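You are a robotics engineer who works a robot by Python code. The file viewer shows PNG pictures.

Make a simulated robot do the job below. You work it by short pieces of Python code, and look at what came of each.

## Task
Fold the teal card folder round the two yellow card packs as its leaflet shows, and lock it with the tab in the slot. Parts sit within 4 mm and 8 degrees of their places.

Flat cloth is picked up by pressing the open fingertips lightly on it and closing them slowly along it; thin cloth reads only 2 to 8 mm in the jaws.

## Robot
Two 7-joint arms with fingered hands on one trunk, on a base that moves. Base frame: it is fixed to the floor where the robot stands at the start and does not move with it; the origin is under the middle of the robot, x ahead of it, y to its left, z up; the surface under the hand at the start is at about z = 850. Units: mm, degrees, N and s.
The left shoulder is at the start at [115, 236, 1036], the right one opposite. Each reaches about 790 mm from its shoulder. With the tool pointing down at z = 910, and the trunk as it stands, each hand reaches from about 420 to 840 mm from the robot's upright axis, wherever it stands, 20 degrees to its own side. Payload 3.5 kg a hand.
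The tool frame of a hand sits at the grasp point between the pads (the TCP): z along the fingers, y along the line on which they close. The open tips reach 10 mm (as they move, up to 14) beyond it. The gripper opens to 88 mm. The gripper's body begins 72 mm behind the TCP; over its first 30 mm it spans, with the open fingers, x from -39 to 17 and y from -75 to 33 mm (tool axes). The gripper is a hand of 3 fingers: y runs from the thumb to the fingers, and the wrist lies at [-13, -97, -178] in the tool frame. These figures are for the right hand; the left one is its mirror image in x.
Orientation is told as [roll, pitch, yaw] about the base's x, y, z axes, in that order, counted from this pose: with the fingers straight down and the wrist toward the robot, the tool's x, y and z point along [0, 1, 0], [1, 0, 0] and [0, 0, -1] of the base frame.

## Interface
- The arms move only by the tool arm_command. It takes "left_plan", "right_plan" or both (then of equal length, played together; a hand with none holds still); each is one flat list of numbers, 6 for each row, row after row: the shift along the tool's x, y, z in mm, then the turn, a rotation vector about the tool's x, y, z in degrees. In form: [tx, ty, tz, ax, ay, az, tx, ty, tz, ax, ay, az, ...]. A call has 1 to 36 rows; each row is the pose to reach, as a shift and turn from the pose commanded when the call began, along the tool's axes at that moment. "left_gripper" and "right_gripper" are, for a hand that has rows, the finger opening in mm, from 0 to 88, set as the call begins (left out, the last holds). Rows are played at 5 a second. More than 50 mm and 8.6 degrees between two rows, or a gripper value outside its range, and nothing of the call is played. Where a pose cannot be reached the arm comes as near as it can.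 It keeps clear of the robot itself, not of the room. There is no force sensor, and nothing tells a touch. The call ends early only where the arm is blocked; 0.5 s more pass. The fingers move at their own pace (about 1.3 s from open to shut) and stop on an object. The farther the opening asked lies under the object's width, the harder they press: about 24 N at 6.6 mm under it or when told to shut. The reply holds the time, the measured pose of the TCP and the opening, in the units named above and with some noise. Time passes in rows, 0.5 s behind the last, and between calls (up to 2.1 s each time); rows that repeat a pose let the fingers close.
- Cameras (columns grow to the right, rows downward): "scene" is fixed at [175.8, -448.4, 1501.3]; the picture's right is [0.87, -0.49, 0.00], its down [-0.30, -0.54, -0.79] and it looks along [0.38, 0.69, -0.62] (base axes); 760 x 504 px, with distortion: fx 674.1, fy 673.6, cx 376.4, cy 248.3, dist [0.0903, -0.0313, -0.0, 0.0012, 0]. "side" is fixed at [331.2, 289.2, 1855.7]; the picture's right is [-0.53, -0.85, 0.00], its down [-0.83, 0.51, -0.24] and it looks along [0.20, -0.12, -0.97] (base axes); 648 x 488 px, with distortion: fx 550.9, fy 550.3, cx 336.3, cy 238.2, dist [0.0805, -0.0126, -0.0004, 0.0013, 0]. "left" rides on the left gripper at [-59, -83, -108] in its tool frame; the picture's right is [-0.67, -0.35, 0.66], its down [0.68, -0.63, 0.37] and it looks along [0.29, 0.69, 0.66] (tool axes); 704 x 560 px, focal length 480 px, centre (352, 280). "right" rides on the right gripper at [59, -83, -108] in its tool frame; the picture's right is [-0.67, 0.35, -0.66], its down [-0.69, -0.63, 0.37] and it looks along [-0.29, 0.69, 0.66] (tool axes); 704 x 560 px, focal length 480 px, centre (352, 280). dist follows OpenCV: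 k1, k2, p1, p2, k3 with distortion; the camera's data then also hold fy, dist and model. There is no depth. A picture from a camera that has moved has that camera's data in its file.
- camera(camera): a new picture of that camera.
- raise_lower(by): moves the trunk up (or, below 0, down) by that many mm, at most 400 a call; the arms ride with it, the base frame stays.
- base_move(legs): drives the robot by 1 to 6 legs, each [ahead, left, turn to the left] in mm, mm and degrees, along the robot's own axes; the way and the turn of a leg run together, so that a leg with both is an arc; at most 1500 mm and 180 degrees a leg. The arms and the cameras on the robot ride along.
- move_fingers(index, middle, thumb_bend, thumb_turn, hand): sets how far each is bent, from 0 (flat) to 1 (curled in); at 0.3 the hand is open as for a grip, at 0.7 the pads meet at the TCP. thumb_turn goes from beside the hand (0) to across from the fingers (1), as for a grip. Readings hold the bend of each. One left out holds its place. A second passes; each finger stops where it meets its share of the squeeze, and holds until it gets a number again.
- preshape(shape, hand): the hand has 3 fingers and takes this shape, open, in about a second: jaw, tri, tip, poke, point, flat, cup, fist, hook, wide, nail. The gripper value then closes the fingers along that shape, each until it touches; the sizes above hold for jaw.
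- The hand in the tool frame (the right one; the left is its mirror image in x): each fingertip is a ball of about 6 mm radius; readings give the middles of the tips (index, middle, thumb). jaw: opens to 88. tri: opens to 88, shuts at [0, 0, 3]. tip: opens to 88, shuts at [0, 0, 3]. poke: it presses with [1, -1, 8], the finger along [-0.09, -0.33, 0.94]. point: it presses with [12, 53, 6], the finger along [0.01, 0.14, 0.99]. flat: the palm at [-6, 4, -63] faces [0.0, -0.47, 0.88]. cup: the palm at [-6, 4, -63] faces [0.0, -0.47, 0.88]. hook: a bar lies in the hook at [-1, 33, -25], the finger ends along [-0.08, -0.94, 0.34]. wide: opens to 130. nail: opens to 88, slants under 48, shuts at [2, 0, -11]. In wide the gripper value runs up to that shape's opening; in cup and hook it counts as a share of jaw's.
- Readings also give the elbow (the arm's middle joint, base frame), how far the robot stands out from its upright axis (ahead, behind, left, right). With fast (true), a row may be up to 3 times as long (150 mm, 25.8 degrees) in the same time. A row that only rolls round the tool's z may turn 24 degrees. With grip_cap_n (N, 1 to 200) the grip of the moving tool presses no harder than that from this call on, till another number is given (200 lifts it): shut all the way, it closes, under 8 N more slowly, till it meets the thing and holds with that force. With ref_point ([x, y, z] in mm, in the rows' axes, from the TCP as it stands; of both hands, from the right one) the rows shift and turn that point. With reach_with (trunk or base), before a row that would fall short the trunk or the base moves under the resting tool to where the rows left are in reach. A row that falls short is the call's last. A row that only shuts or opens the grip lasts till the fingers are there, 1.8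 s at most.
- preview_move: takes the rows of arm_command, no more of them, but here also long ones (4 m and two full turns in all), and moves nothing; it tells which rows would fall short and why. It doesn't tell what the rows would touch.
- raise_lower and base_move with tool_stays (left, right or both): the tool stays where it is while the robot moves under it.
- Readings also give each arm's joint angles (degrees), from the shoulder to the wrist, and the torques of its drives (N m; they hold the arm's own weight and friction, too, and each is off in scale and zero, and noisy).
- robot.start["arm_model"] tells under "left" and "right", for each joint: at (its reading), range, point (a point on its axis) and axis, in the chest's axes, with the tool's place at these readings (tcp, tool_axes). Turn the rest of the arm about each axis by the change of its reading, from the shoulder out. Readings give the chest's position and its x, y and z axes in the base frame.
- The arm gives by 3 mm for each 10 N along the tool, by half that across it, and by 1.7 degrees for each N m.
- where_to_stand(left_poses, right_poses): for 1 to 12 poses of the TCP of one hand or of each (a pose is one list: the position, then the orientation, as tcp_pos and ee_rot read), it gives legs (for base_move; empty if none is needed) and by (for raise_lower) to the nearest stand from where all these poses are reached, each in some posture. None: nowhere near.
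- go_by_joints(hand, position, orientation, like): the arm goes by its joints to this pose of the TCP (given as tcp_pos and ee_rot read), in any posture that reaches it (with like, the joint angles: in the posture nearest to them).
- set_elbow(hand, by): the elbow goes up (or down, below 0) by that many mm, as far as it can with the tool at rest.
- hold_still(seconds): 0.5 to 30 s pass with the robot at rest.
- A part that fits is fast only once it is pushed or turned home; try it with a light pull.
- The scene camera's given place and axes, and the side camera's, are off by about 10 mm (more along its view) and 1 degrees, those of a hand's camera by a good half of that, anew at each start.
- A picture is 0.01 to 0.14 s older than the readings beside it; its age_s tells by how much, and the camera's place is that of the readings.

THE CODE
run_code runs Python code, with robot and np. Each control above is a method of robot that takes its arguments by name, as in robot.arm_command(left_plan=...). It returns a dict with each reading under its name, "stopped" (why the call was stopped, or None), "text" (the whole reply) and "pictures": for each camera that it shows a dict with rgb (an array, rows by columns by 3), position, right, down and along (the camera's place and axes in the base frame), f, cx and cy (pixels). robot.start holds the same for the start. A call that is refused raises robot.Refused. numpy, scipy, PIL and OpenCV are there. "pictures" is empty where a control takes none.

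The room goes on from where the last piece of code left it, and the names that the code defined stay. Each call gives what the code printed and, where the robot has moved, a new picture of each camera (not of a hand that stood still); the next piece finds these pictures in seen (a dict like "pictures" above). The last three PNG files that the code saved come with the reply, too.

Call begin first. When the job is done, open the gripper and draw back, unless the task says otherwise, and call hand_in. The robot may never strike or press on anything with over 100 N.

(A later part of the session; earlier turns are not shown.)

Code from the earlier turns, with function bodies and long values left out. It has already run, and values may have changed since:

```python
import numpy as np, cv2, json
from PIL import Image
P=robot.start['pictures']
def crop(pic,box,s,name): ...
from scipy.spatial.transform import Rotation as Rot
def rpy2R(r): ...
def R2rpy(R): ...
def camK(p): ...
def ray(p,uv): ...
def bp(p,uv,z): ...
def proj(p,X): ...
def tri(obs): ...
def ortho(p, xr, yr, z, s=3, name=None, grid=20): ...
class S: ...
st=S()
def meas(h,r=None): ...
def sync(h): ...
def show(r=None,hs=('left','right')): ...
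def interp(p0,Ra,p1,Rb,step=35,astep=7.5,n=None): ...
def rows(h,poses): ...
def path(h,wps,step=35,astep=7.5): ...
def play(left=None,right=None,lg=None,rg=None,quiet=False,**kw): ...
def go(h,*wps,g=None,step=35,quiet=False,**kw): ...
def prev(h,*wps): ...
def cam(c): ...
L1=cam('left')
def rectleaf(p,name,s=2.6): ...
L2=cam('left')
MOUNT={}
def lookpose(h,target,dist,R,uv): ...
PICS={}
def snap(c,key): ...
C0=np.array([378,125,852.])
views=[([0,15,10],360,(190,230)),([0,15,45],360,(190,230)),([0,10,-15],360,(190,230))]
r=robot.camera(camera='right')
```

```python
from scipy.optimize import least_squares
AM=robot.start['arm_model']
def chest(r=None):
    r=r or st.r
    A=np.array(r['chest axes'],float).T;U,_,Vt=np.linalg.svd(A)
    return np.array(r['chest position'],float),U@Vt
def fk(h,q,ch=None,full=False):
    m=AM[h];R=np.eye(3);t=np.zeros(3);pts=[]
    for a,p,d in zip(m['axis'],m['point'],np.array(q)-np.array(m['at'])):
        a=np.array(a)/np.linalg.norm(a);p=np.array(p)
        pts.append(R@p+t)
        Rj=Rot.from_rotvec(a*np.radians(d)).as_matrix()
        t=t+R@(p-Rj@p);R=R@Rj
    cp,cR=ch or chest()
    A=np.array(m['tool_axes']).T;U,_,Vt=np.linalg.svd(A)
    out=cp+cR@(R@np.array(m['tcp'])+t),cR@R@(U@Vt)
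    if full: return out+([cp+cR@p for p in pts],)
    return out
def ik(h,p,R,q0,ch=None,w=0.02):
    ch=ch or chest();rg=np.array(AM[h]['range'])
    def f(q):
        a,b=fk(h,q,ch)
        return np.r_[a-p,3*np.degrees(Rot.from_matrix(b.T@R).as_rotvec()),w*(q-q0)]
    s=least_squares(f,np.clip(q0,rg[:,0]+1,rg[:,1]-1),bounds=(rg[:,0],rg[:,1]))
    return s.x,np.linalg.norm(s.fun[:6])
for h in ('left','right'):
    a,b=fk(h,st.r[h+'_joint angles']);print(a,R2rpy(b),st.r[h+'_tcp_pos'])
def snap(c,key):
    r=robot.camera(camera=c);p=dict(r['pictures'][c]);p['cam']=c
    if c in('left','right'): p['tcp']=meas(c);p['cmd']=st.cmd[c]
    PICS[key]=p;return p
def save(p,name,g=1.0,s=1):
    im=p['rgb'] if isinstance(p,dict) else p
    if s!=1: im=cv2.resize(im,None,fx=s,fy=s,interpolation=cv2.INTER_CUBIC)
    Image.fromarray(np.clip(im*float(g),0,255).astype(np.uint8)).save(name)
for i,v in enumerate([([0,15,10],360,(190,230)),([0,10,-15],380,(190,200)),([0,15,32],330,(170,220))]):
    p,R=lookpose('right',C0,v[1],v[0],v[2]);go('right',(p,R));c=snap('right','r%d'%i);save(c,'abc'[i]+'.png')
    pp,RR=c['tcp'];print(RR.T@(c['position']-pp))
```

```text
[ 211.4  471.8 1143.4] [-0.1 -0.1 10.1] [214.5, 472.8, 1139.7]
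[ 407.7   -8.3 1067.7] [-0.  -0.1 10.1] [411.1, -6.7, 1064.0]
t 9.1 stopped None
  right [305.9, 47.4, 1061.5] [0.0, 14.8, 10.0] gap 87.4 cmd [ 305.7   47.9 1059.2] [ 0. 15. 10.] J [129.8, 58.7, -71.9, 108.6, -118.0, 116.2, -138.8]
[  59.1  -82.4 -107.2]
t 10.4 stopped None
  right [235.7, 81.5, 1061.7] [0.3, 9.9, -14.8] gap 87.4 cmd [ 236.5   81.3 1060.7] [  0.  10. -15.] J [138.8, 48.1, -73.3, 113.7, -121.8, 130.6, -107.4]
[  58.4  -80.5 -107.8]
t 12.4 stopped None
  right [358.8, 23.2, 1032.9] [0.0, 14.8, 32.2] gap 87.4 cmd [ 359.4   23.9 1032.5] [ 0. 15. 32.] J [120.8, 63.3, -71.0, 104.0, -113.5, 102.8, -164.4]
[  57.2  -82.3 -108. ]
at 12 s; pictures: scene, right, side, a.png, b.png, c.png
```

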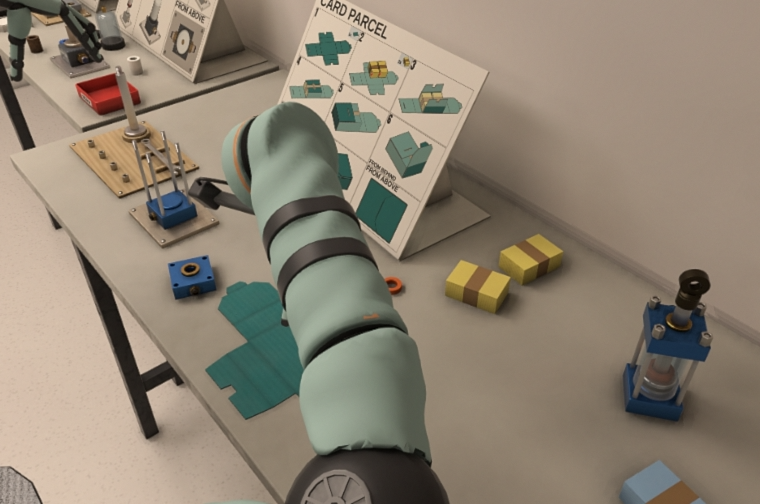

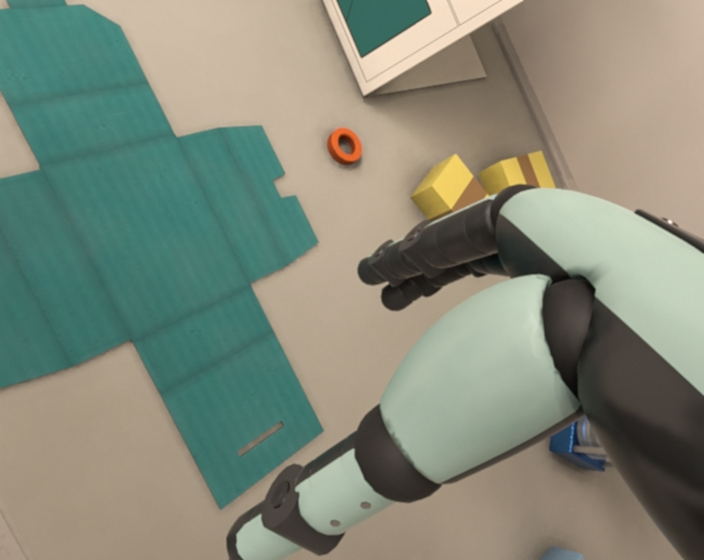

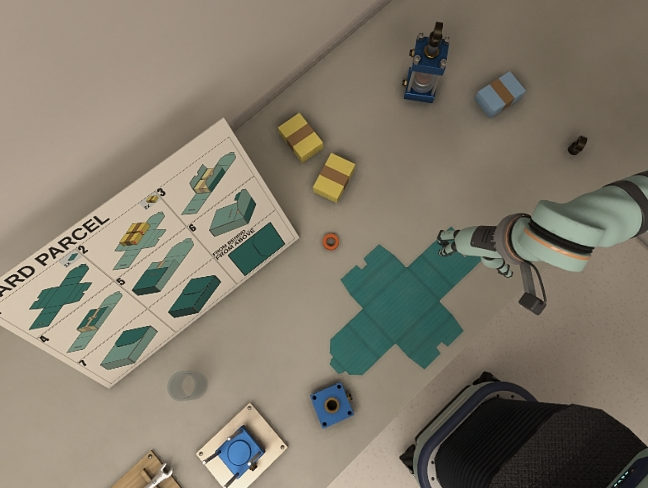

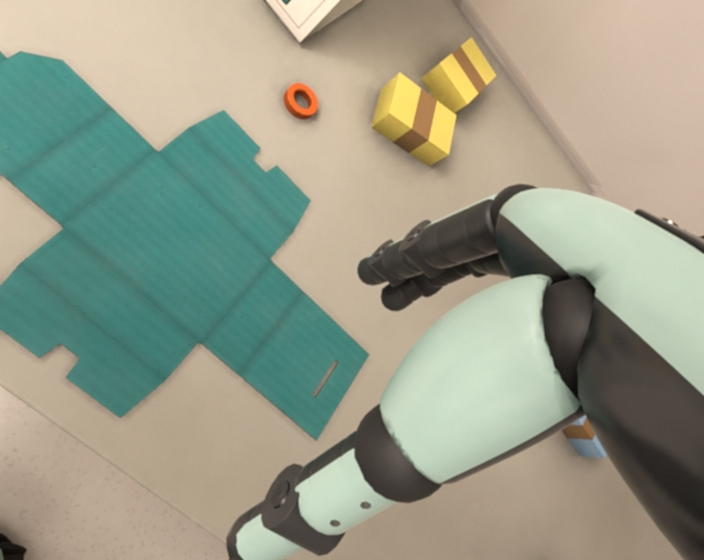

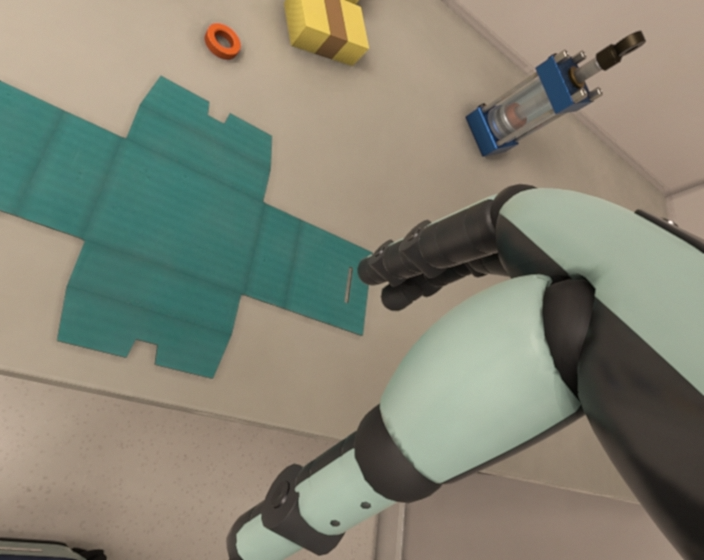

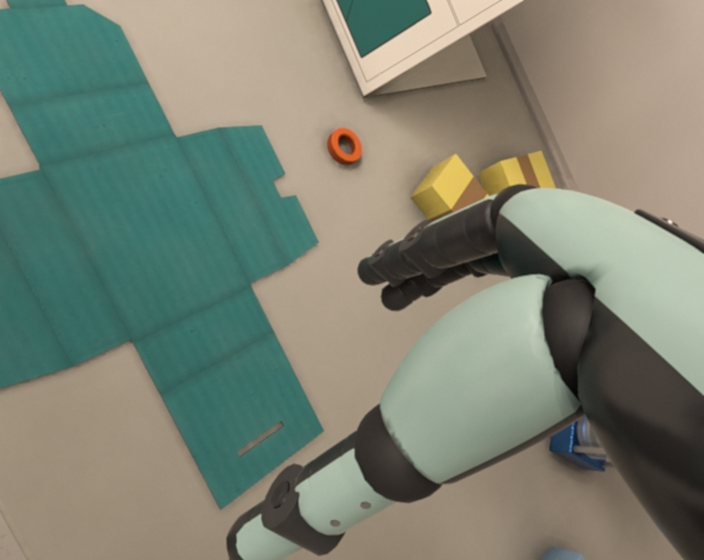

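```python
p,R=lookpose('right',[400,20,852],230,[0,-5,30],(170,230));print(p);go('right',(p,R));c=snap('right','r3');save(c,'a.png',1,1.5)
p,R=lookpose('right',[380,120,852],380,[-20,10,20],(190,200));print(p);go('right',(p,R));c=snap('right','r4')
go('right',([330,-170,1080],[0,0,10]))
go('left',([300,330,1120],[0,10,10]),quiet=True)
ims=[]
for i,v in enumerate([([0,15,10],380,(514,230)),([0,10,35],380,(514,200)),([0,15,-20],350,(534,220)),([20,10,0],380,(514,200))]):
    p,R=lookpose('left',C0,v[1],v[0],v[2]);go('left',(p,R));c=snap('left','l%d'%i);ims.append(c['rgb'])
save(np.vstack([np.hstack(ims[:2]),np.hstack(ims[2:])]),'b.png',1.5)
snap('scene','sc1');snap('side','sd1');
```

```text
[383.5 -67.8 925.5]
t 14.1 stopped None
  right [382.5, -70.2, 925.9] [0.0, -5.0, 30.0] gap 87.9 cmd [383.5 -67.8 925.5] [ 0. -5. 30.] J [94.1, 87.5, -66.7, 129.6, -129.8, 69.2, -144.4]
[ 268.6   67.5 1076.3]
t 16.6 stopped None
  right [269.1, 67.1, 1077.6] [-19.8, 9.9, 20.0] gap 87.9 cmd [ 268.6   67.5 1076.3] [-20.  10.  20.] J [141.8, 48.2, -78.1, 109.2, -125.1, 126.3, -153.4]
t 18.7 stopped None
  right [329.0, -170.7, 1081.4] [0.1, 0.0, 10.2] gap 87.9 cmd [ 330. -170. 1080.] [-0.  0. 10.] J [121.9, 103.9, -65.9, 126.2, -114.4, 102.8, -159.2]
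t 22.5 stopped None
  left [276.5, 172.0, 1079.0] [0.3, 14.9, 10.3] gap 87.3 cmd [ 276.3  171.6 1077.7] [ 0. 15. 10.] J [123.8, 55.0, -60.0, 106.8, 146.1, -131.7, 129.1]
t 24.3 stopped None
  left [230.0, 117.4, 1062.0] [0.0, 9.8, 35.0] gap 87.3 cmd [ 230.2  117.7 1060.7] [ 0. 10. 35.] J [146.3, 48.9, -82.3, 113.2, 149.9, -119.8, 158.6]
t 26.5 stopped None
  left [331.4, 222.6, 1052.0] [0.1, 15.2, -20.1] gap 87.3 cmd [ 332.3  223.5 1051.1] [  0.  15. -20.] J [110.1, 58.0, -51.6, 98.7, 134.8, -120.3, 78.6]
t 27.8 stopped None
  left [255.4, 135.9, 1078.0] [20.2, 10.0, 0.1] gap 87.3 cmd [ 255.4  136.2 1076.3] [20. 10. -0.] J [140.5, 46.5, -75.9, 107.7, 145.8, -129.8, 118.2]
at 28 s; pictures: scene, right, left, side, a.png, b.png
```

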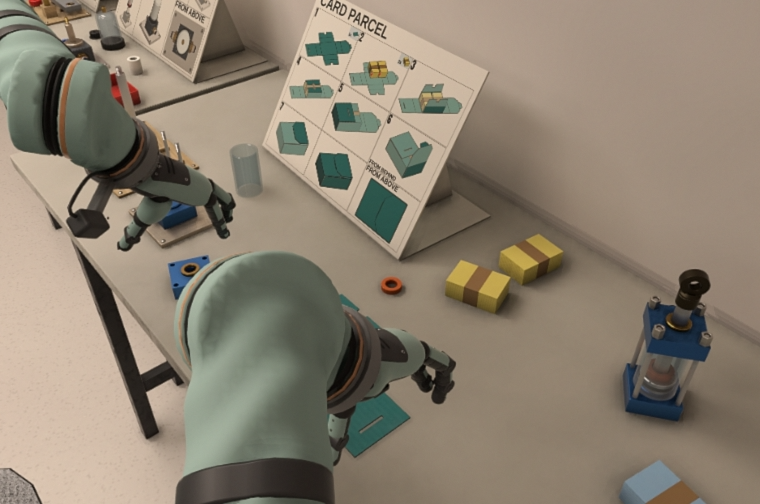

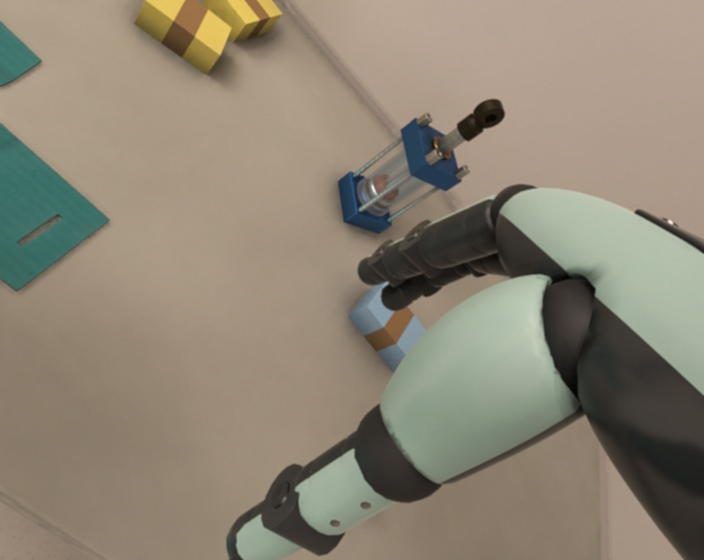

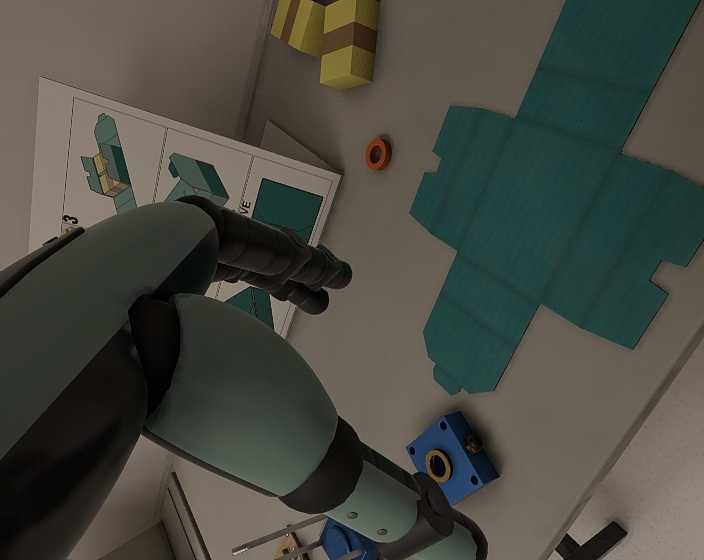

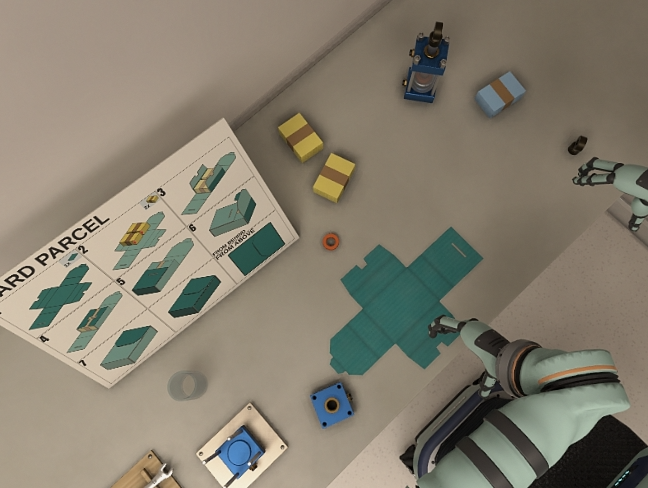

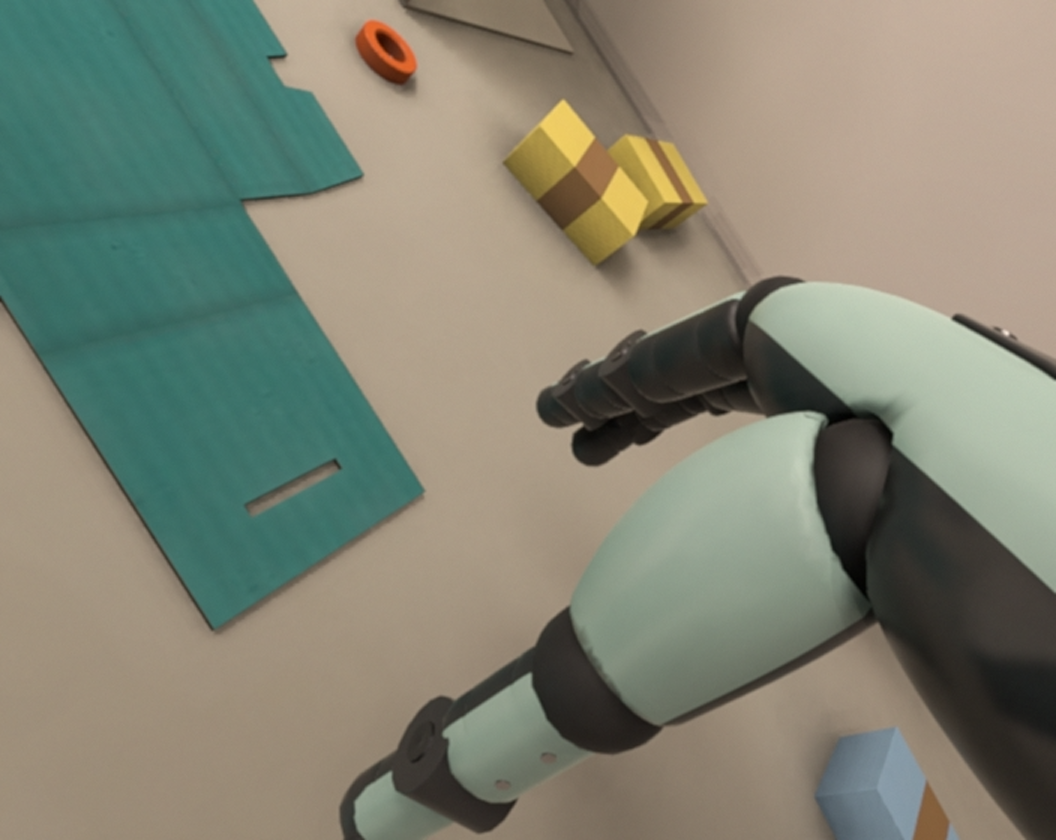

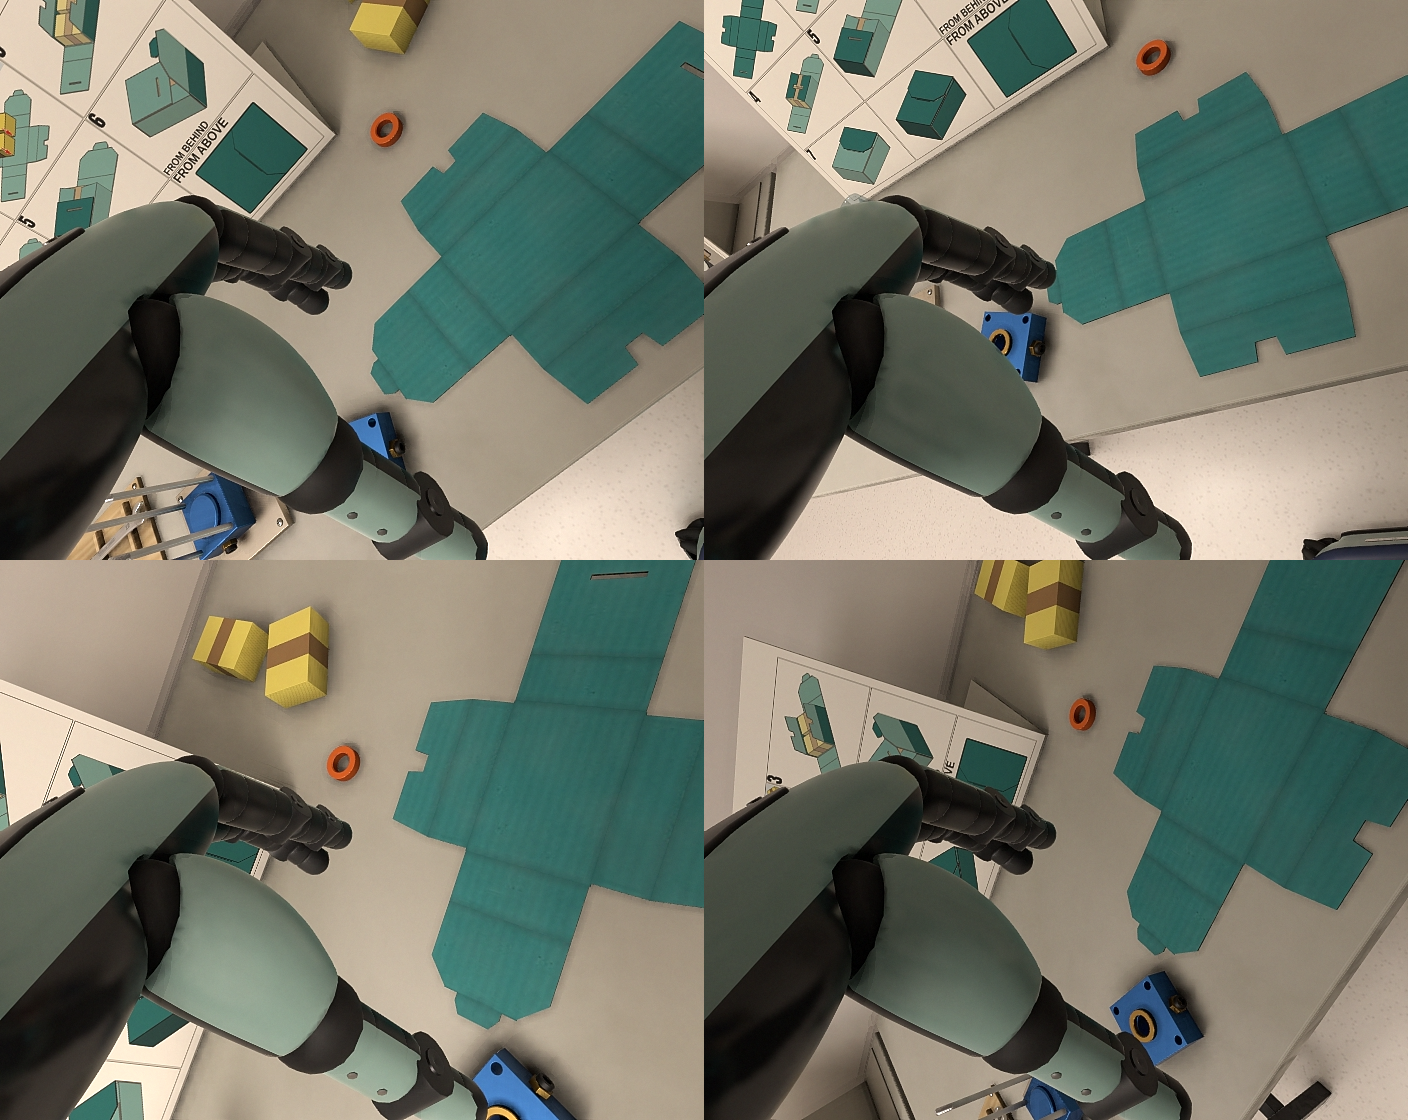

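```python
def tealedge(p):
    im=p['rgb'].astype(np.float32);t=im[...,1]-im[...,0]
    ratio=t/(im[...,1]+5)
    core=(ratio>0.36)&(im[...,2]<im[...,1]*1.15)&(im[...,1]>25)
    n,lab,stt,cen=cv2.connectedComponentsWithStats(core.astype(np.uint8))
    uv=proj(p,[[378,125,852],[395,30,852]])
    k=0
    for u in uv:
        u=np.round(u).astype(int)
        if 0<=u[0]<im.shape[1] and 0<=u[1]<im.shape[0] and lab[u[1],u[0]]>0: k=lab[u[1],u[0]];break
    if k==0: return np.zeros((0,2))
    m=(lab==k)
    ins=cv2.erode(m.astype(np.uint8),np.ones((5,5),np.uint8)).astype(np.float32)
    loc=cv2.GaussianBlur(t*ins,(0,0),6)/(cv2.GaussianBlur(ins,(0,0),6)+1e-6)
    outs=(ratio<0.02)&(cv2.dilate(m.astype(np.uint8),np.ones((7,7),np.uint8))==0)
    outs=outs.astype(np.float32)
    lo=cv2.GaussianBlur(t*outs,(0,0),6)/(cv2.GaussianBlur(outs,(0,0),6)+1e-6)
    f=cv2.GaussianBlur(t,(0,0),0.6)-(loc+lo)/2
    near=cv2.dilate(m.astype(np.uint8),np.ones((5,5),np.uint8))>0
    near&=(cv2.erode(m.astype(np.uint8),np.ones((7,7),np.uint8))==0)
    pts=[]
    a,b=f[:,:-1],f[:,1:];yy,xx=np.nonzero((a*b<0)&near[:,:-1]);pts.append(np.c_[xx+a[yy,xx]/(a[yy,xx]-b[yy,xx]),yy])
    a,b=f[:-1],f[1:];yy,xx=np.nonzero((a*b<0)&near[:-1]);pts.append(np.c_[xx,yy+a[yy,xx]/(a[yy,xx]-b[yy,xx])])
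    return np.vstack(pts)
D0=dict(a=56.5,b=41.5,b2=75,b3=111,a3=49,n=8,b4=100,c1=169,s1=148,s2=152,s3=17.5,t1=133,t2=150,w2=24,w3=15,t3=158,w4=9,t4=164)
DK=list(D0)
def outline(D):
    h=[(D['b'],-D['c1']),(D['b'],-D['a']),(D['b2'],-D['a']),(D['b3'],-D['a3']),(D['b3'],-D['n']),(D['b4'],-D['n']),(D['b4'],D['n']),(D['b3'],D['n']),(D['b3'],D['a3']),(D['b2'],D['a']),(D['b'],D['a']),(D['b'],D['t1']),(D['w2'],D['t2']),(D['w3'],D['t2']),(D['w3'],D['t3']),(D['w4'],D['t4'])]
    o=np.array(h+[(-x,y) for x,y in h[::-1]])
    s=np.array([(D['s3'],-D['s1']),(D['s3'],-D['s2']),(-D['s3'],-D['s2']),(-D['s3'],-D['s1'])])
    return o,s
def segs(D):
    o,s=outline(D);return np.vstack([o,s]),np.vstack([np.roll(o,-1,0),np.roll(s,-1,0)])
def segdist(Q,A,B):
    d=B-A;L=(d**2).sum(1)
    w=Q[:,None]-A[None];t=np.clip((w*d).sum(2)/L,0,1)
    e=w-t[...,None]*d;dist=np.linalg.norm(e,axis=2);k=dist.argmin(1);i=np.arange(len(Q))
    return dist[i,k]*np.sign(d[k,0]*w[i,k,1]-d[k,1]*w[i,k,0])
CORR={c:np.zeros(6) for c in('left','right','scene','side')}
def fix(p,corr=None,camn=None):
    x=(corr or CORR)[camn or p['cam']]
    K,d,Rc,c=camK(p);U,_,Vt=np.linalg.svd(Rc);Rc=U@Vt
    q=dict(p);q['position']=c+Rc.T@x[:3];Rn=Rot.from_rotvec(np.radians(x[3:])).as_matrix()@Rc
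    q['right'],q['down'],q['along']=Rn;return q
keys=['r0','r1','r2','r3','r4','l0','l1','l2','l3','s_scene','sd1','s_side']
rng=np.random.default_rng(0)
ED={}
for k in keys:
    e=tealedge(PICS[k]);ED[k]=e[rng.permutation(len(e))[:450]];print(k,len(e),end='; ')
CN=['left','right','scene','side']
def unpack(x):
    return x[:4],dict(zip(DK,x[4:4+len(DK)])),{c:x[4+len(DK)+6*i:][:6] for i,c in enumerate(CN)}
def rot2(a): a=np.radians(a);return np.array([[np.cos(a),-np.sin(a)],[np.sin(a),np.cos(a)]])
def res(x,split=False):
    g,D,co=unpack(x);A,B=segs(D);out=[]
    for k in keys:
        Q=bp(fix(PICS[k],co),ED[k],g[2])[:,:2]
        out.append(segdist((Q-g[:2])@rot2(g[3]),A,B)*(0.6 if k[0]=='s' else 1))
    if split: return out
    for c in CN: out.append(co[c]/np.array([6,6,6,.6,.6,.6] if c in('left','right') else [10,10,15,1,1,1])*1.0)
    return np.concatenate(out)
x0=np.r_[378,125,852,10,[D0[k] for k in DK],np.zeros(24)]
s=least_squares(res,x0,loss='soft_l1',f_scale=4,max_nfev=25,x_scale='jac')
s=least_squares(res,s.x,loss='cauchy',f_scale=0.6,max_nfev=30,x_scale='jac')
G,D,co=unpack(s.x)
with np.printoptions(precision=2): print('\n',G,{k:round(v,1) for k,v in D.items()},co,[round(np.median(abs(r)),2) for r in res(s.x,True)])
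```

```text
r0 1963; r1 1609; r2 1799; r3 1404; r4 1727; l0 1851; l1 1513; l2 1626; l3 1617; s_scene 1072; sd1 922; s_side 880; 
 [370.42 123.86 855.36  10.24] {'a': np.float64(55.3), 'b': np.float64(41.8), 'b2': np.float64(74.7), 'b3': np.float64(108.7), 'a3': np.float64(49.4), 'n': np.float64(8.0), 'b4': np.float64(95.9), 'c1': np.float64(172.6), 's1': np.float64(148.6), 's2': np.float64(152.7), 's3': np.float64(17.2), 't1': np.float64(136.5), 't2': np.float64(153.2), 'w2': np.float64(25.3), 'w3': np.float64(15.6), 't3': np.float64(4847624.8), 'w4': np.float64(-3265936.2), 't4': np.float64(166.4)} {'left': array([-7.13, -4.32, -3.79, -0.23, -0.29, -0.47]), 'right': array([ 2.6 , -3.34, -6.04, -0.4 , -0.31, -0.27]), 'scene': array([ -5.43,  -8.2 , -16.18,   1.01,   0.03,  -0.31]), 'side': array([-9.  , -0.95, -3.71, -0.17, -0.75, -0.63])} [np.float64(0.35), np.float64(0.44), np.float64(0.39), np.float64(0.11), np.float64(0.23), np.float64(0.1), np.float64(0.24), np.float64(0.14), np.float64(0.28), np.float64(0.08), np.float64(0.09), np.float64(0.09)]
at 28 s; pictures: none, as the robot has not moved
```

```python
D['t3']=160;D['w4']=9
x1=np.r_[G,[D[k] for k in DK],s.x[4+len(DK):]]
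def res2(x):
    g,Dd,co=unpack(x)
    return np.r_[res(x),(Dd['t3']-160)/3,(Dd['w4']-9)/3]
s=least_squares(res2,x1,loss='cauchy',f_scale=0.6,max_nfev=25,x_scale=1.0)
G,D,co=unpack(s.x);CORR.update(co);D={k:round(float(v),1) for k,v in D.items()};print(G,D,co)
FP=dict(c=np.array([G[0],G[1],G[2]]),yaw=G[3])
def FR(): return Rot.from_euler('z',FP['yaw'],degrees=True).as_matrix()
def orthoF(p,xr,yr,z,s=4,draw=True,g=1.0):
    xs=np.arange(xr[1],xr[0],-1/s);ys=np.arange(yr[1],yr[0],-1/s)
    X,Y=np.meshgrid(xs,ys,indexing='ij')
    W=np.c_[X.ravel(),Y.ravel(),np.full(X.size,z)]@FR().T+FP['c']
    uv=proj(fix(p),W).astype(np.float32)
    im=cv2.remap(p['rgb'],uv[:,0].reshape(X.shape),uv[:,1].reshape(X.shape),cv2.INTER_CUBIC)
    im=np.ascontiguousarray(np.clip(im*float(g),0,255).astype(np.uint8))
    if draw:
        for pl in outline(D):
            q=np.c_[(yr[1]-pl[:,1])*s,(xr[1]-pl[:,0])*s];cv2.polylines(im,[np.round(q*8).astype(np.int32)],True,(255,0,0),1,cv2.LINE_AA,3)
    gr=20 if s<6 else 10
    for x in np.arange(np.ceil(xr[0]/gr)*gr,xr[1],gr):
        r=int(round((xr[1]-x)*s));cv2.line(im,(0,r),(10,r),(255,255,0),1);cv2.putText(im,str(int(x)),(12,r+4),0,0.35,(255,255,0),1)
    for y in np.arange(np.ceil(yr[0]/gr)*gr,yr[1],gr):
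        c=int(round((yr[1]-y)*s));cv2.line(im,(c,0),(c,10),(255,255,0),1);cv2.putText(im,str(int(y)),(c-12,22),0,0.35,(255,255,0),1)
    return im
save(orthoF(PICS['l0'],(-140,120),(-190,220),0,3,True,1.6),'a.png')
ims=[]
for h,k in(('right','r1'),('left','l0')):
    p=PICS[k];K,d,Rc,c=camK(p);m,Rm=MOUNT[h];R=Rc.T@Rm;t=c-R@m
    im=cv2.resize(p['rgb'],None,fx=3,fy=3,interpolation=cv2.INTER_CUBIC);im=np.clip(im*1.5,0,255).astype(np.uint8)
    for tip in st.r[h+'_fingertips']:
        X=t+R@np.array(tip);q=fix(p)
        for qq,col in((p,(255,0,0)),(q,(0,255,0))):
            u=proj(qq,X);rad=6*480/((X-qq['position'])@qq['along'])
            cv2.circle(im,(int(u[0]*3+1),int(u[1]*3+1)),int(rad*3),col,1)
    ims.append(im[600:,600:1560])
save(np.hstack(ims),'b.png',1,0.7)
# crease positions
p=PICS['l0']
for k in('l0','r0','r2','l2'):
    im=orthoF(PICS[k],(-25,25),(-170,165),0,4,False)[30:,:,1].astype(float).mean(0)
    from scipy.ndimage import gaussian_filter1d as gf
    d=gf(im,3)-gf(im,30);ys=165-np.arange(len(im))/4
    print(k,[round(ys[abs(ys-y)<6][d[abs(ys-y)<6].argmin()],1) for y in(-94,-57,57,95,153)],end=' ')
    im=orthoF(PICS[k],(-108,108),(-45,45),0,4,False)[:,45:,1].astype(float).mean(1)
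    d=gf(im,3)-gf(im,30);xs=108-np.arange(len(im))/4
    print([round(xs[abs(xs-y)<6][d[abs(xs-y)<6].argmin()],1) for y in(-75,-42,42,75)])
```

```text
[370.4 123.9 855.4  10.2] {'a': 55.3, 'b': 41.8, 'b2': 74.7, 'b3': 108.7, 'a3': 49.4, 'n': 8.0, 'b4': 95.9, 'c1': 172.6, 's1': 148.6, 's2': 152.7, 's3': 17.2, 't1': 136.5, 't2': 153.1, 'w2': 25.3, 'w3': 15.8, 't3': 159.2, 'w4': 10.6, 't4': 166.5} {'left': array([-7.2, -4.3, -3.8, -0.2, -0.3, -0.5]), 'right': array([ 2.6, -3.4, -6. , -0.4, -0.3, -0.3]), 'scene': array([ -5.3,  -8.3, -16.2,   1. ,   0. ,  -0.3]), 'side': array([-9.2, -1.1, -3.7, -0.2, -0.8, -0.6])}
l0 [np.float64(-92.0), np.float64(-57.0), np.float64(57.8), np.float64(96.0), np.float64(152.8)] [np.float64(-75.0), np.float64(-41.8), np.float64(41.8), np.float64(74.5)]
r0 [np.float64(-92.2), np.float64(-57.0), np.float64(58.2), np.float64(96.5), np.float64(158.8)] [np.float64(-74.8), np.float64(-41.5), np.float64(42.5), np.float64(75.2)]
r2 [np.float64(-92.8), np.float64(-57.8), np.float64(56.8), np.float64(94.8), np.float64(157.8)] [np.float64(-75.5), np.float64(-42.0), np.float64(41.5), np.float64(74.2)]
l2 [np.float64(-92.8), np.float64(-57.8), np.float64(57.5), np.float64(96.0), np.float64(153.0)] [np.float64(-69.8), np.float64(-41.8), np.float64(42.0), np.float64(74.8)]
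at 28 s; pictures: a.png, b.png
```

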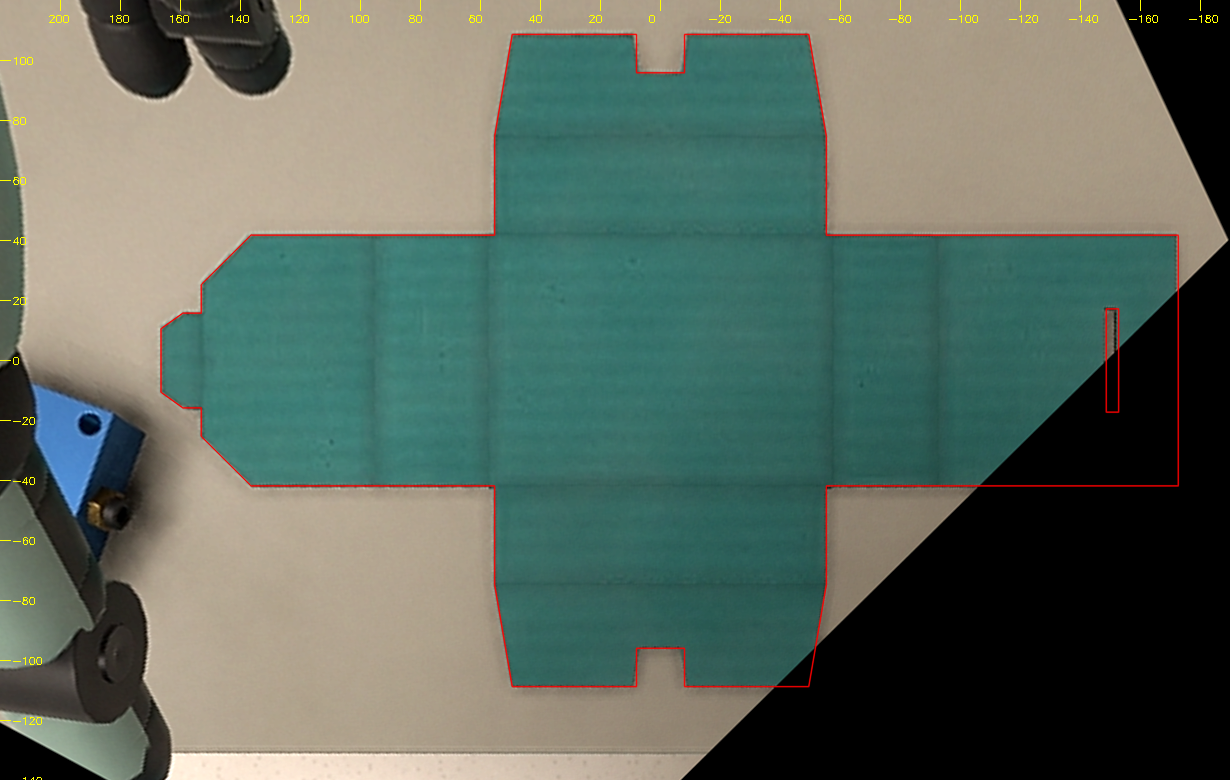

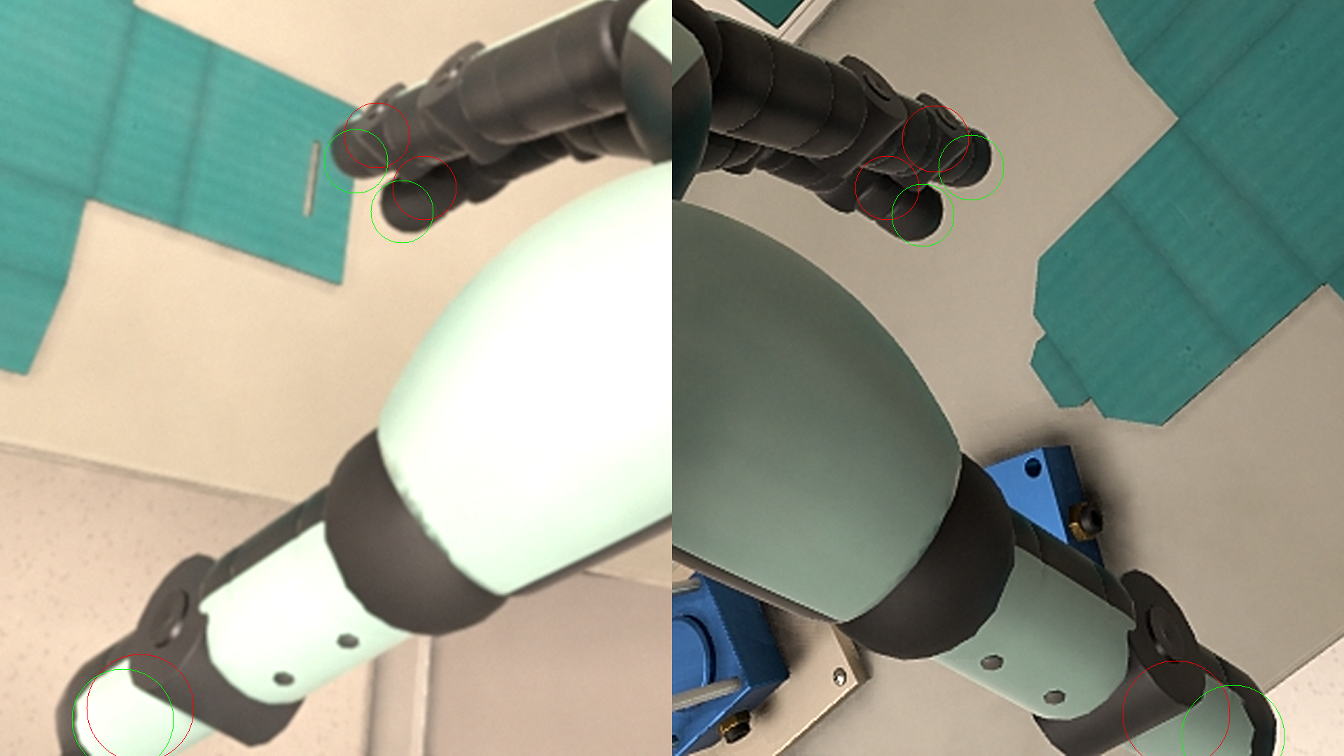

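```python
def toolpose(p):
    K,d,Rc,c=camK(p);U,_,Vt=np.linalg.svd(Rc);m,Rm=MOUNT[p['cam']];R=(U@Vt).T@Rm;return c-R@m,R
TIPOBS=[('r1',[4.9,49.6,2.1],(371.1,269.7)),('r1',[-9,50,2.8],(395.9,294.9)),('l0',[-4.8,48.2,1.9],(337.8,274.0)),('l0',[8.9,49.7,2.8],(314,299.7))]
def res3(x):
    g,Dd,co=unpack(x);o=[res2(x)]
    for k,tp,uv in TIPOBS:
        t,R=toolpose(PICS[k]);e=(proj(fix(PICS[k],co),t+R@np.array(tp))-uv)*0.25
        o+= [e]*40
    return np.concatenate(o)
s=least_squares(res3,s.x,loss='soft_l1',f_scale=0.4,max_nfev=25,x_scale=1.0)
G,D,co=unpack(s.x);CORR.update(co);D={k:round(float(v),1) for k,v in D.items()};print(G,D,co,[round(float(np.median(abs(r))),2) for r in res(s.x,True)])
FP=dict(c=np.array([G[0],G[1],G[2]]),yaw=G[3])
for k,tp,uv in TIPOBS:
    t,R=toolpose(PICS[k]);print(proj(fix(PICS[k]),t+R@np.array(tp))-uv,end=' ')
def boxpts(c,yaw,dim):
    L,W,H=dim;q=np.array([[sx*L/2,sy*W/2,z] for z in(0,H) for sx,sy in((1,1),(1,-1),(-1,-1),(-1,1))])
    return q@Rot.from_euler('z',yaw,degrees=True).as_matrix().T+np.array(c)
BE=[(0,1),(1,2),(2,3),(3,0),(4,5),(5,6),(6,7),(7,4),(0,4),(1,5),(2,6),(3,7)]
def packview(keys,boxes,center,half,sc=4):
    ims=[]
    for k in keys:
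        p=PICS[k];q=fix(p);u=np.round(proj(q,center)).astype(int)
        pad=np.pad(p['rgb'],((200,200),(200,200),(0,0)));x0,y0=u-half
        im=cv2.resize(pad[y0+200:y0+200+2*half,x0+200:x0+200+2*half],None,fx=sc,fy=sc,interpolation=cv2.INTER_CUBIC)
        for b in boxes:
            uv=(proj(q,b)-[x0,y0]+0.5)*sc-0.5
            for i,j in BE: cv2.line(im,tuple(np.round(uv[i]).astype(int)),tuple(np.round(uv[j]).astype(int)),(255,0,0),1,cv2.LINE_AA)
        ims.append(im)
    return ims
def yelledge(p):
    im=cv2.GaussianBlur(p['rgb'].astype(np.float32),(0,0),0.6)
    y=(im[...,1]-im[...,2])/(im[...,1]+5);gr=im[...,1]/(im[...,0]+1)
    m=((y>0.33)&(gr>0.78)&(im[...,1]>35)).astype(np.uint8)
    return m
def fitpacks(keys,x0,z0):
    obs={}
    def boxes(x): return [boxpts([x[3+3*i],x[4+3*i],z0],x[5+3*i],x[:3]) for i in range((len(x)-3)//3)]
    for k in keys:
        m=yelledge(PICS[k]);m=cv2.morphologyEx(m,cv2.MORPH_OPEN,np.ones((2,2),np.uint8)) if 0 else m
        cs,_=cv2.findContours(cv2.resize(m,None,fx=4,fy=4,interpolation=cv2.INTER_NEAREST),cv2.RETR_EXTERNAL,cv2.CHAIN_APPROX_NONE)
        e=(np.vstack([c[:,0] for c in cs if len(c)>150])[::5]+0.5)/4-0.5
        cc=np.array([proj(fix(PICS[k]),b.mean(0)) for b in boxes(x0)])
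        obs[k]=e[np.linalg.norm(e[:,None]-cc[None],axis=2).min(1)<90]
    def f(x):
        o=[]
        for k in keys:
            q=fix(PICS[k]);A=[];B=[]
            for b in boxes(x):
                uv=proj(q,b);hh=uv[cv2.convexHull(uv.astype(np.float32),returnPoints=False).ravel()]
                A.append(hh);B.append(np.roll(hh,-1,0))
            o.append(segdist(obs[k],np.vstack(A),np.vstack(B)))
        return np.concatenate(o)
    s=least_squares(f,x0,loss='cauchy',f_scale=3,diff_step=None);s=least_squares(f,s.x,loss='cauchy',f_scale=0.7)
    return s.x,boxes(s.x)
ZT=G[2]-1.8
PK,bx=fitpacks(['r0','r3','l2','sd1','sc1'],np.array([80,52,31,638,100,-58,743,112,2.]),ZT);print(PK)
ims=packview(['r0','r3','l2','sd1'],bx,[680,105,870],85,3)
save(np.vstack([np.hstack(ims[:2]),np.hstack(ims[2:])]),'a.png')
r=robot.preshape(shape='nail',hand='left');st.r=r;print(r['left_fingertips'],r['left_bend'],r['left_finger_gap'])
ims=[]
for g in (88,60,46,25,0):
    r=play(left=[st.cmd['left']]*3,lg=g,quiet=True);print(g,r['left_fingertips'],r['left_bend'],r['left_finger_gap'])
    if g in(46,0):
        ims.append(np.hstack([cv2.resize(r['pictures']['left']['rgb'][160:560,150:650],None,fx=1.2,fy=1.2)*1.5,cv2.resize(r['pictures']['scene']['rgb'][150:270,100:250],None,fx=4,fy=4,interpolation=cv2.INTER_CUBIC)]))
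save(np.vstack(ims),'b.png')
```

```text
[370.3 123.8 854.6  10.1] {'a': 55.2, 'b': 41.8, 'b2': 74.8, 'b3': 108.6, 'a3': 49.3, 'n': 8.0, 'b4': 95.8, 'c1': 172.3, 's1': 148.4, 's2': 152.5, 's3': 17.2, 't1': 135.9, 't2': 152.6, 'w2': 25.4, 'w3': 15.5, 't3': 159.2, 'w4': 10.6, 't4': 166.0} {'left': array([-5.4, -2.2, -2.4, -0.5, -0.2, -0.4]), 'right': array([ 1.4, -2.4, -5.3, -0.5, -0.4, -0.4]), 'scene': array([ -8.1,  -7.9, -15.2,   1.1,  -0.1,  -0.3]), 'side': array([-7.3, -6.1, -2.5,  0.1, -0.7, -0.8])} [0.34, 0.32, 0.48, 0.14, 0.19, 0.14, 0.33, 0.15, 0.26, 0.08, 0.09, 0.1]
[0.6 4.9] [-1.9  3.8] [0.5 2.6] [ 1.4 -0.2] [ 76.9  50.5  29.6 638.9  97.  -59.6 741.9 106.9   4.3]
[[0.6, 48.2, 1.7], [7.8, -2.9, -35.6], [0.7, -50.5, 1.8]] [0.31, 0.9, 0.3, 0.97] 85.9
88 [[0.6, 48.2, 1.7], [8.8, -2.9, -38.7], [0.7, -50.5, 1.8]] [0.31, 0.93, 0.3, 0.97] 85.9
60 [[0.4, 34.0, -2.8], [8.8, -2.9, -38.7], [-0.2, -36.5, -4.1]] [0.46, 0.93, 0.38, 1.0] 60.0
46 [[-0.7, 27.9, -9.7], [8.8, -2.9, -38.7], [-1.5, -28.9, -11.2]] [0.56, 0.93, 0.38, 1.0] 45.3
Traceback (most recent call last):
  File "code11", line 65, in <module>
    ims.append(np.hstack([cv2.resize(r['pictures']['left']['rgb'][160:560,150:650],None,fx=1.2,fy=1.2)*1.5,cv2.resize(r['pictures']['scene']['rgb'][150:270,100:250],None,fx=4,fy=4,interpolation=cv2.INTER_CUBIC)]))
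                                     ~~~~~~~~~~~~~^^^^^^^^
KeyError: 'left'
at 32 s; pictures: scene, left, side, a.png
```

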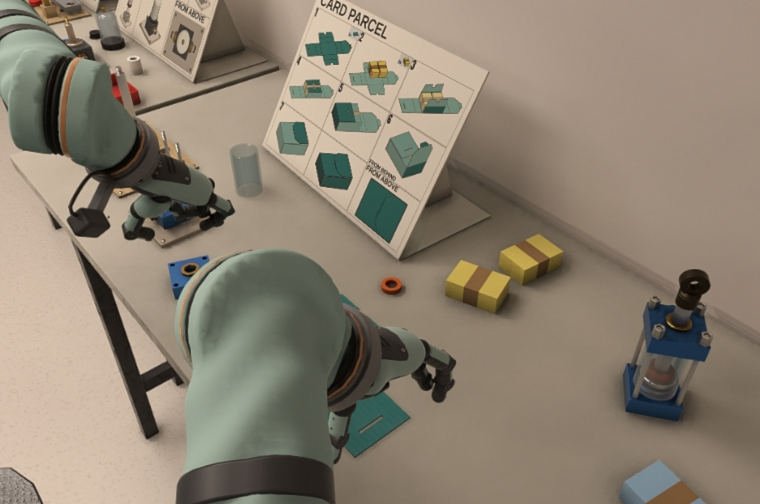

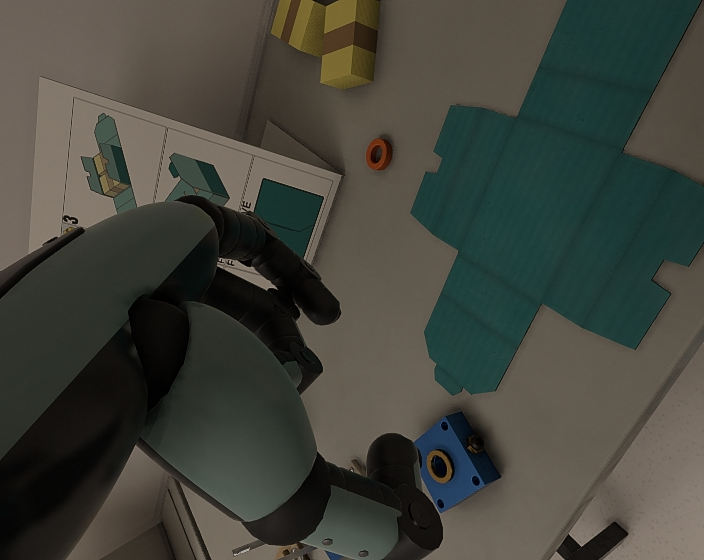

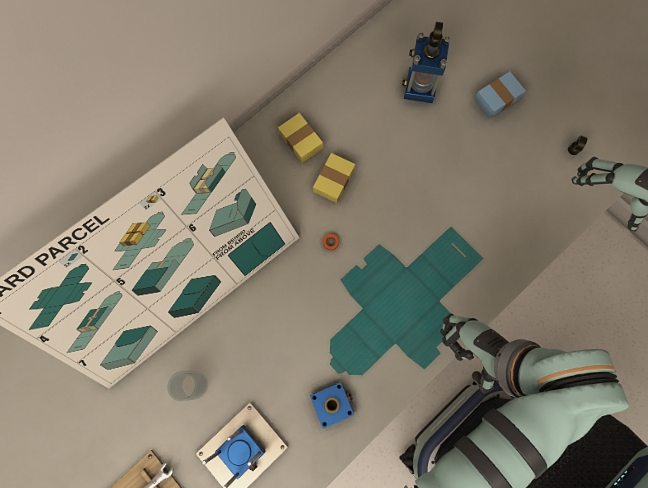

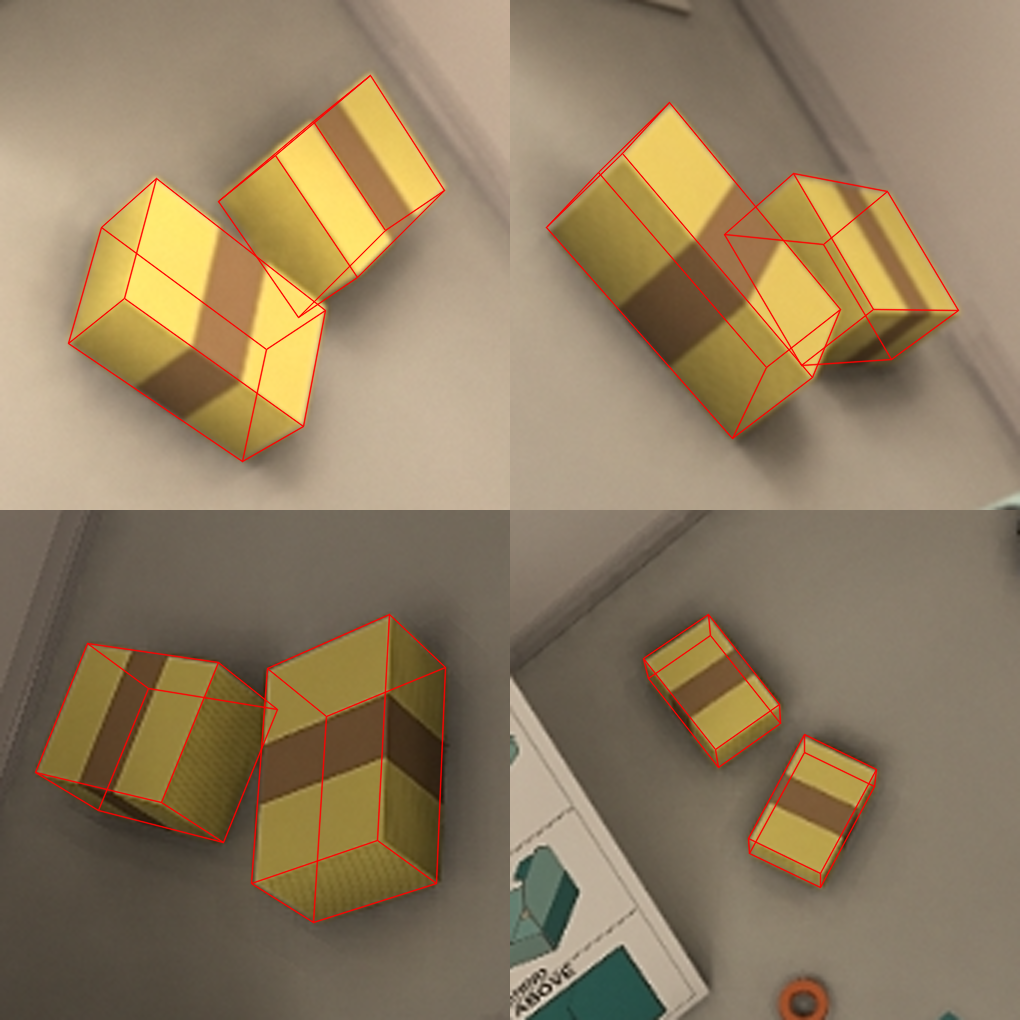

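```python
st.r=r
go('left',([380,150,1000],[0,0,10]))
tgt=np.array([385,150,1008.])
for rp in([40,10,50],[50,0,30],[40,-10,40],[30,-20,40]):
    p,R=lookpose('right',tgt,190,rp,(170,200));m,Rc=MOUNT['right']
    q,e=ik('right',p,R,np.array(st.r['right_joint angles']))
    print(rp,p,'cam',p+R@m,'dir',(tgt-p-R@m)/190*10,q,round(e,1))
```

```text
t 33.5 stopped None
  left [380.4, 151.0, 1000.9] [0.2, 0.4, 10.0] gap 45.4 cmd [ 380.  150. 1000.] [-0.  0. 10.] J [116.1, 47.2, -67.8, 103.4, 108.5, -113.0, 117.7]
[40, 10, 50] [424.8  68.9 998.1] cam [ 404.3    6.7 1131.3] dir [-1.   7.5 -6.5] [  95.7   56.8  -53.8   84.6  -89.8   79.6 -172. ] 21.5
[50, 0, 30] [394.6  64.8 977.8] cam [ 345.2  -15.5 1092.4] dir [ 2.1  8.7 -4.4] [  81.6   67.9  -49.7  107.   -91.2   49.3 -142.6] 0.0
[40, -10, 40] [414.4  66.8 986.2] cam [ 351.3  -17.8 1090.6] dir [ 1.8  8.8 -4.3] [  83.2   64.5  -47.9  100.8  -89.3   52.9 -164.4] 0.0
[30, -20, 40] [414.9  65.1 994.8] cam [ 324.8  -14.3 1082.1] dir [ 3.2  8.6 -3.9] [  85.6   69.4  -51.9  109.3 -101.6   43.  -154.5] 0.0
at 33 s; pictures: scene, left, side
```

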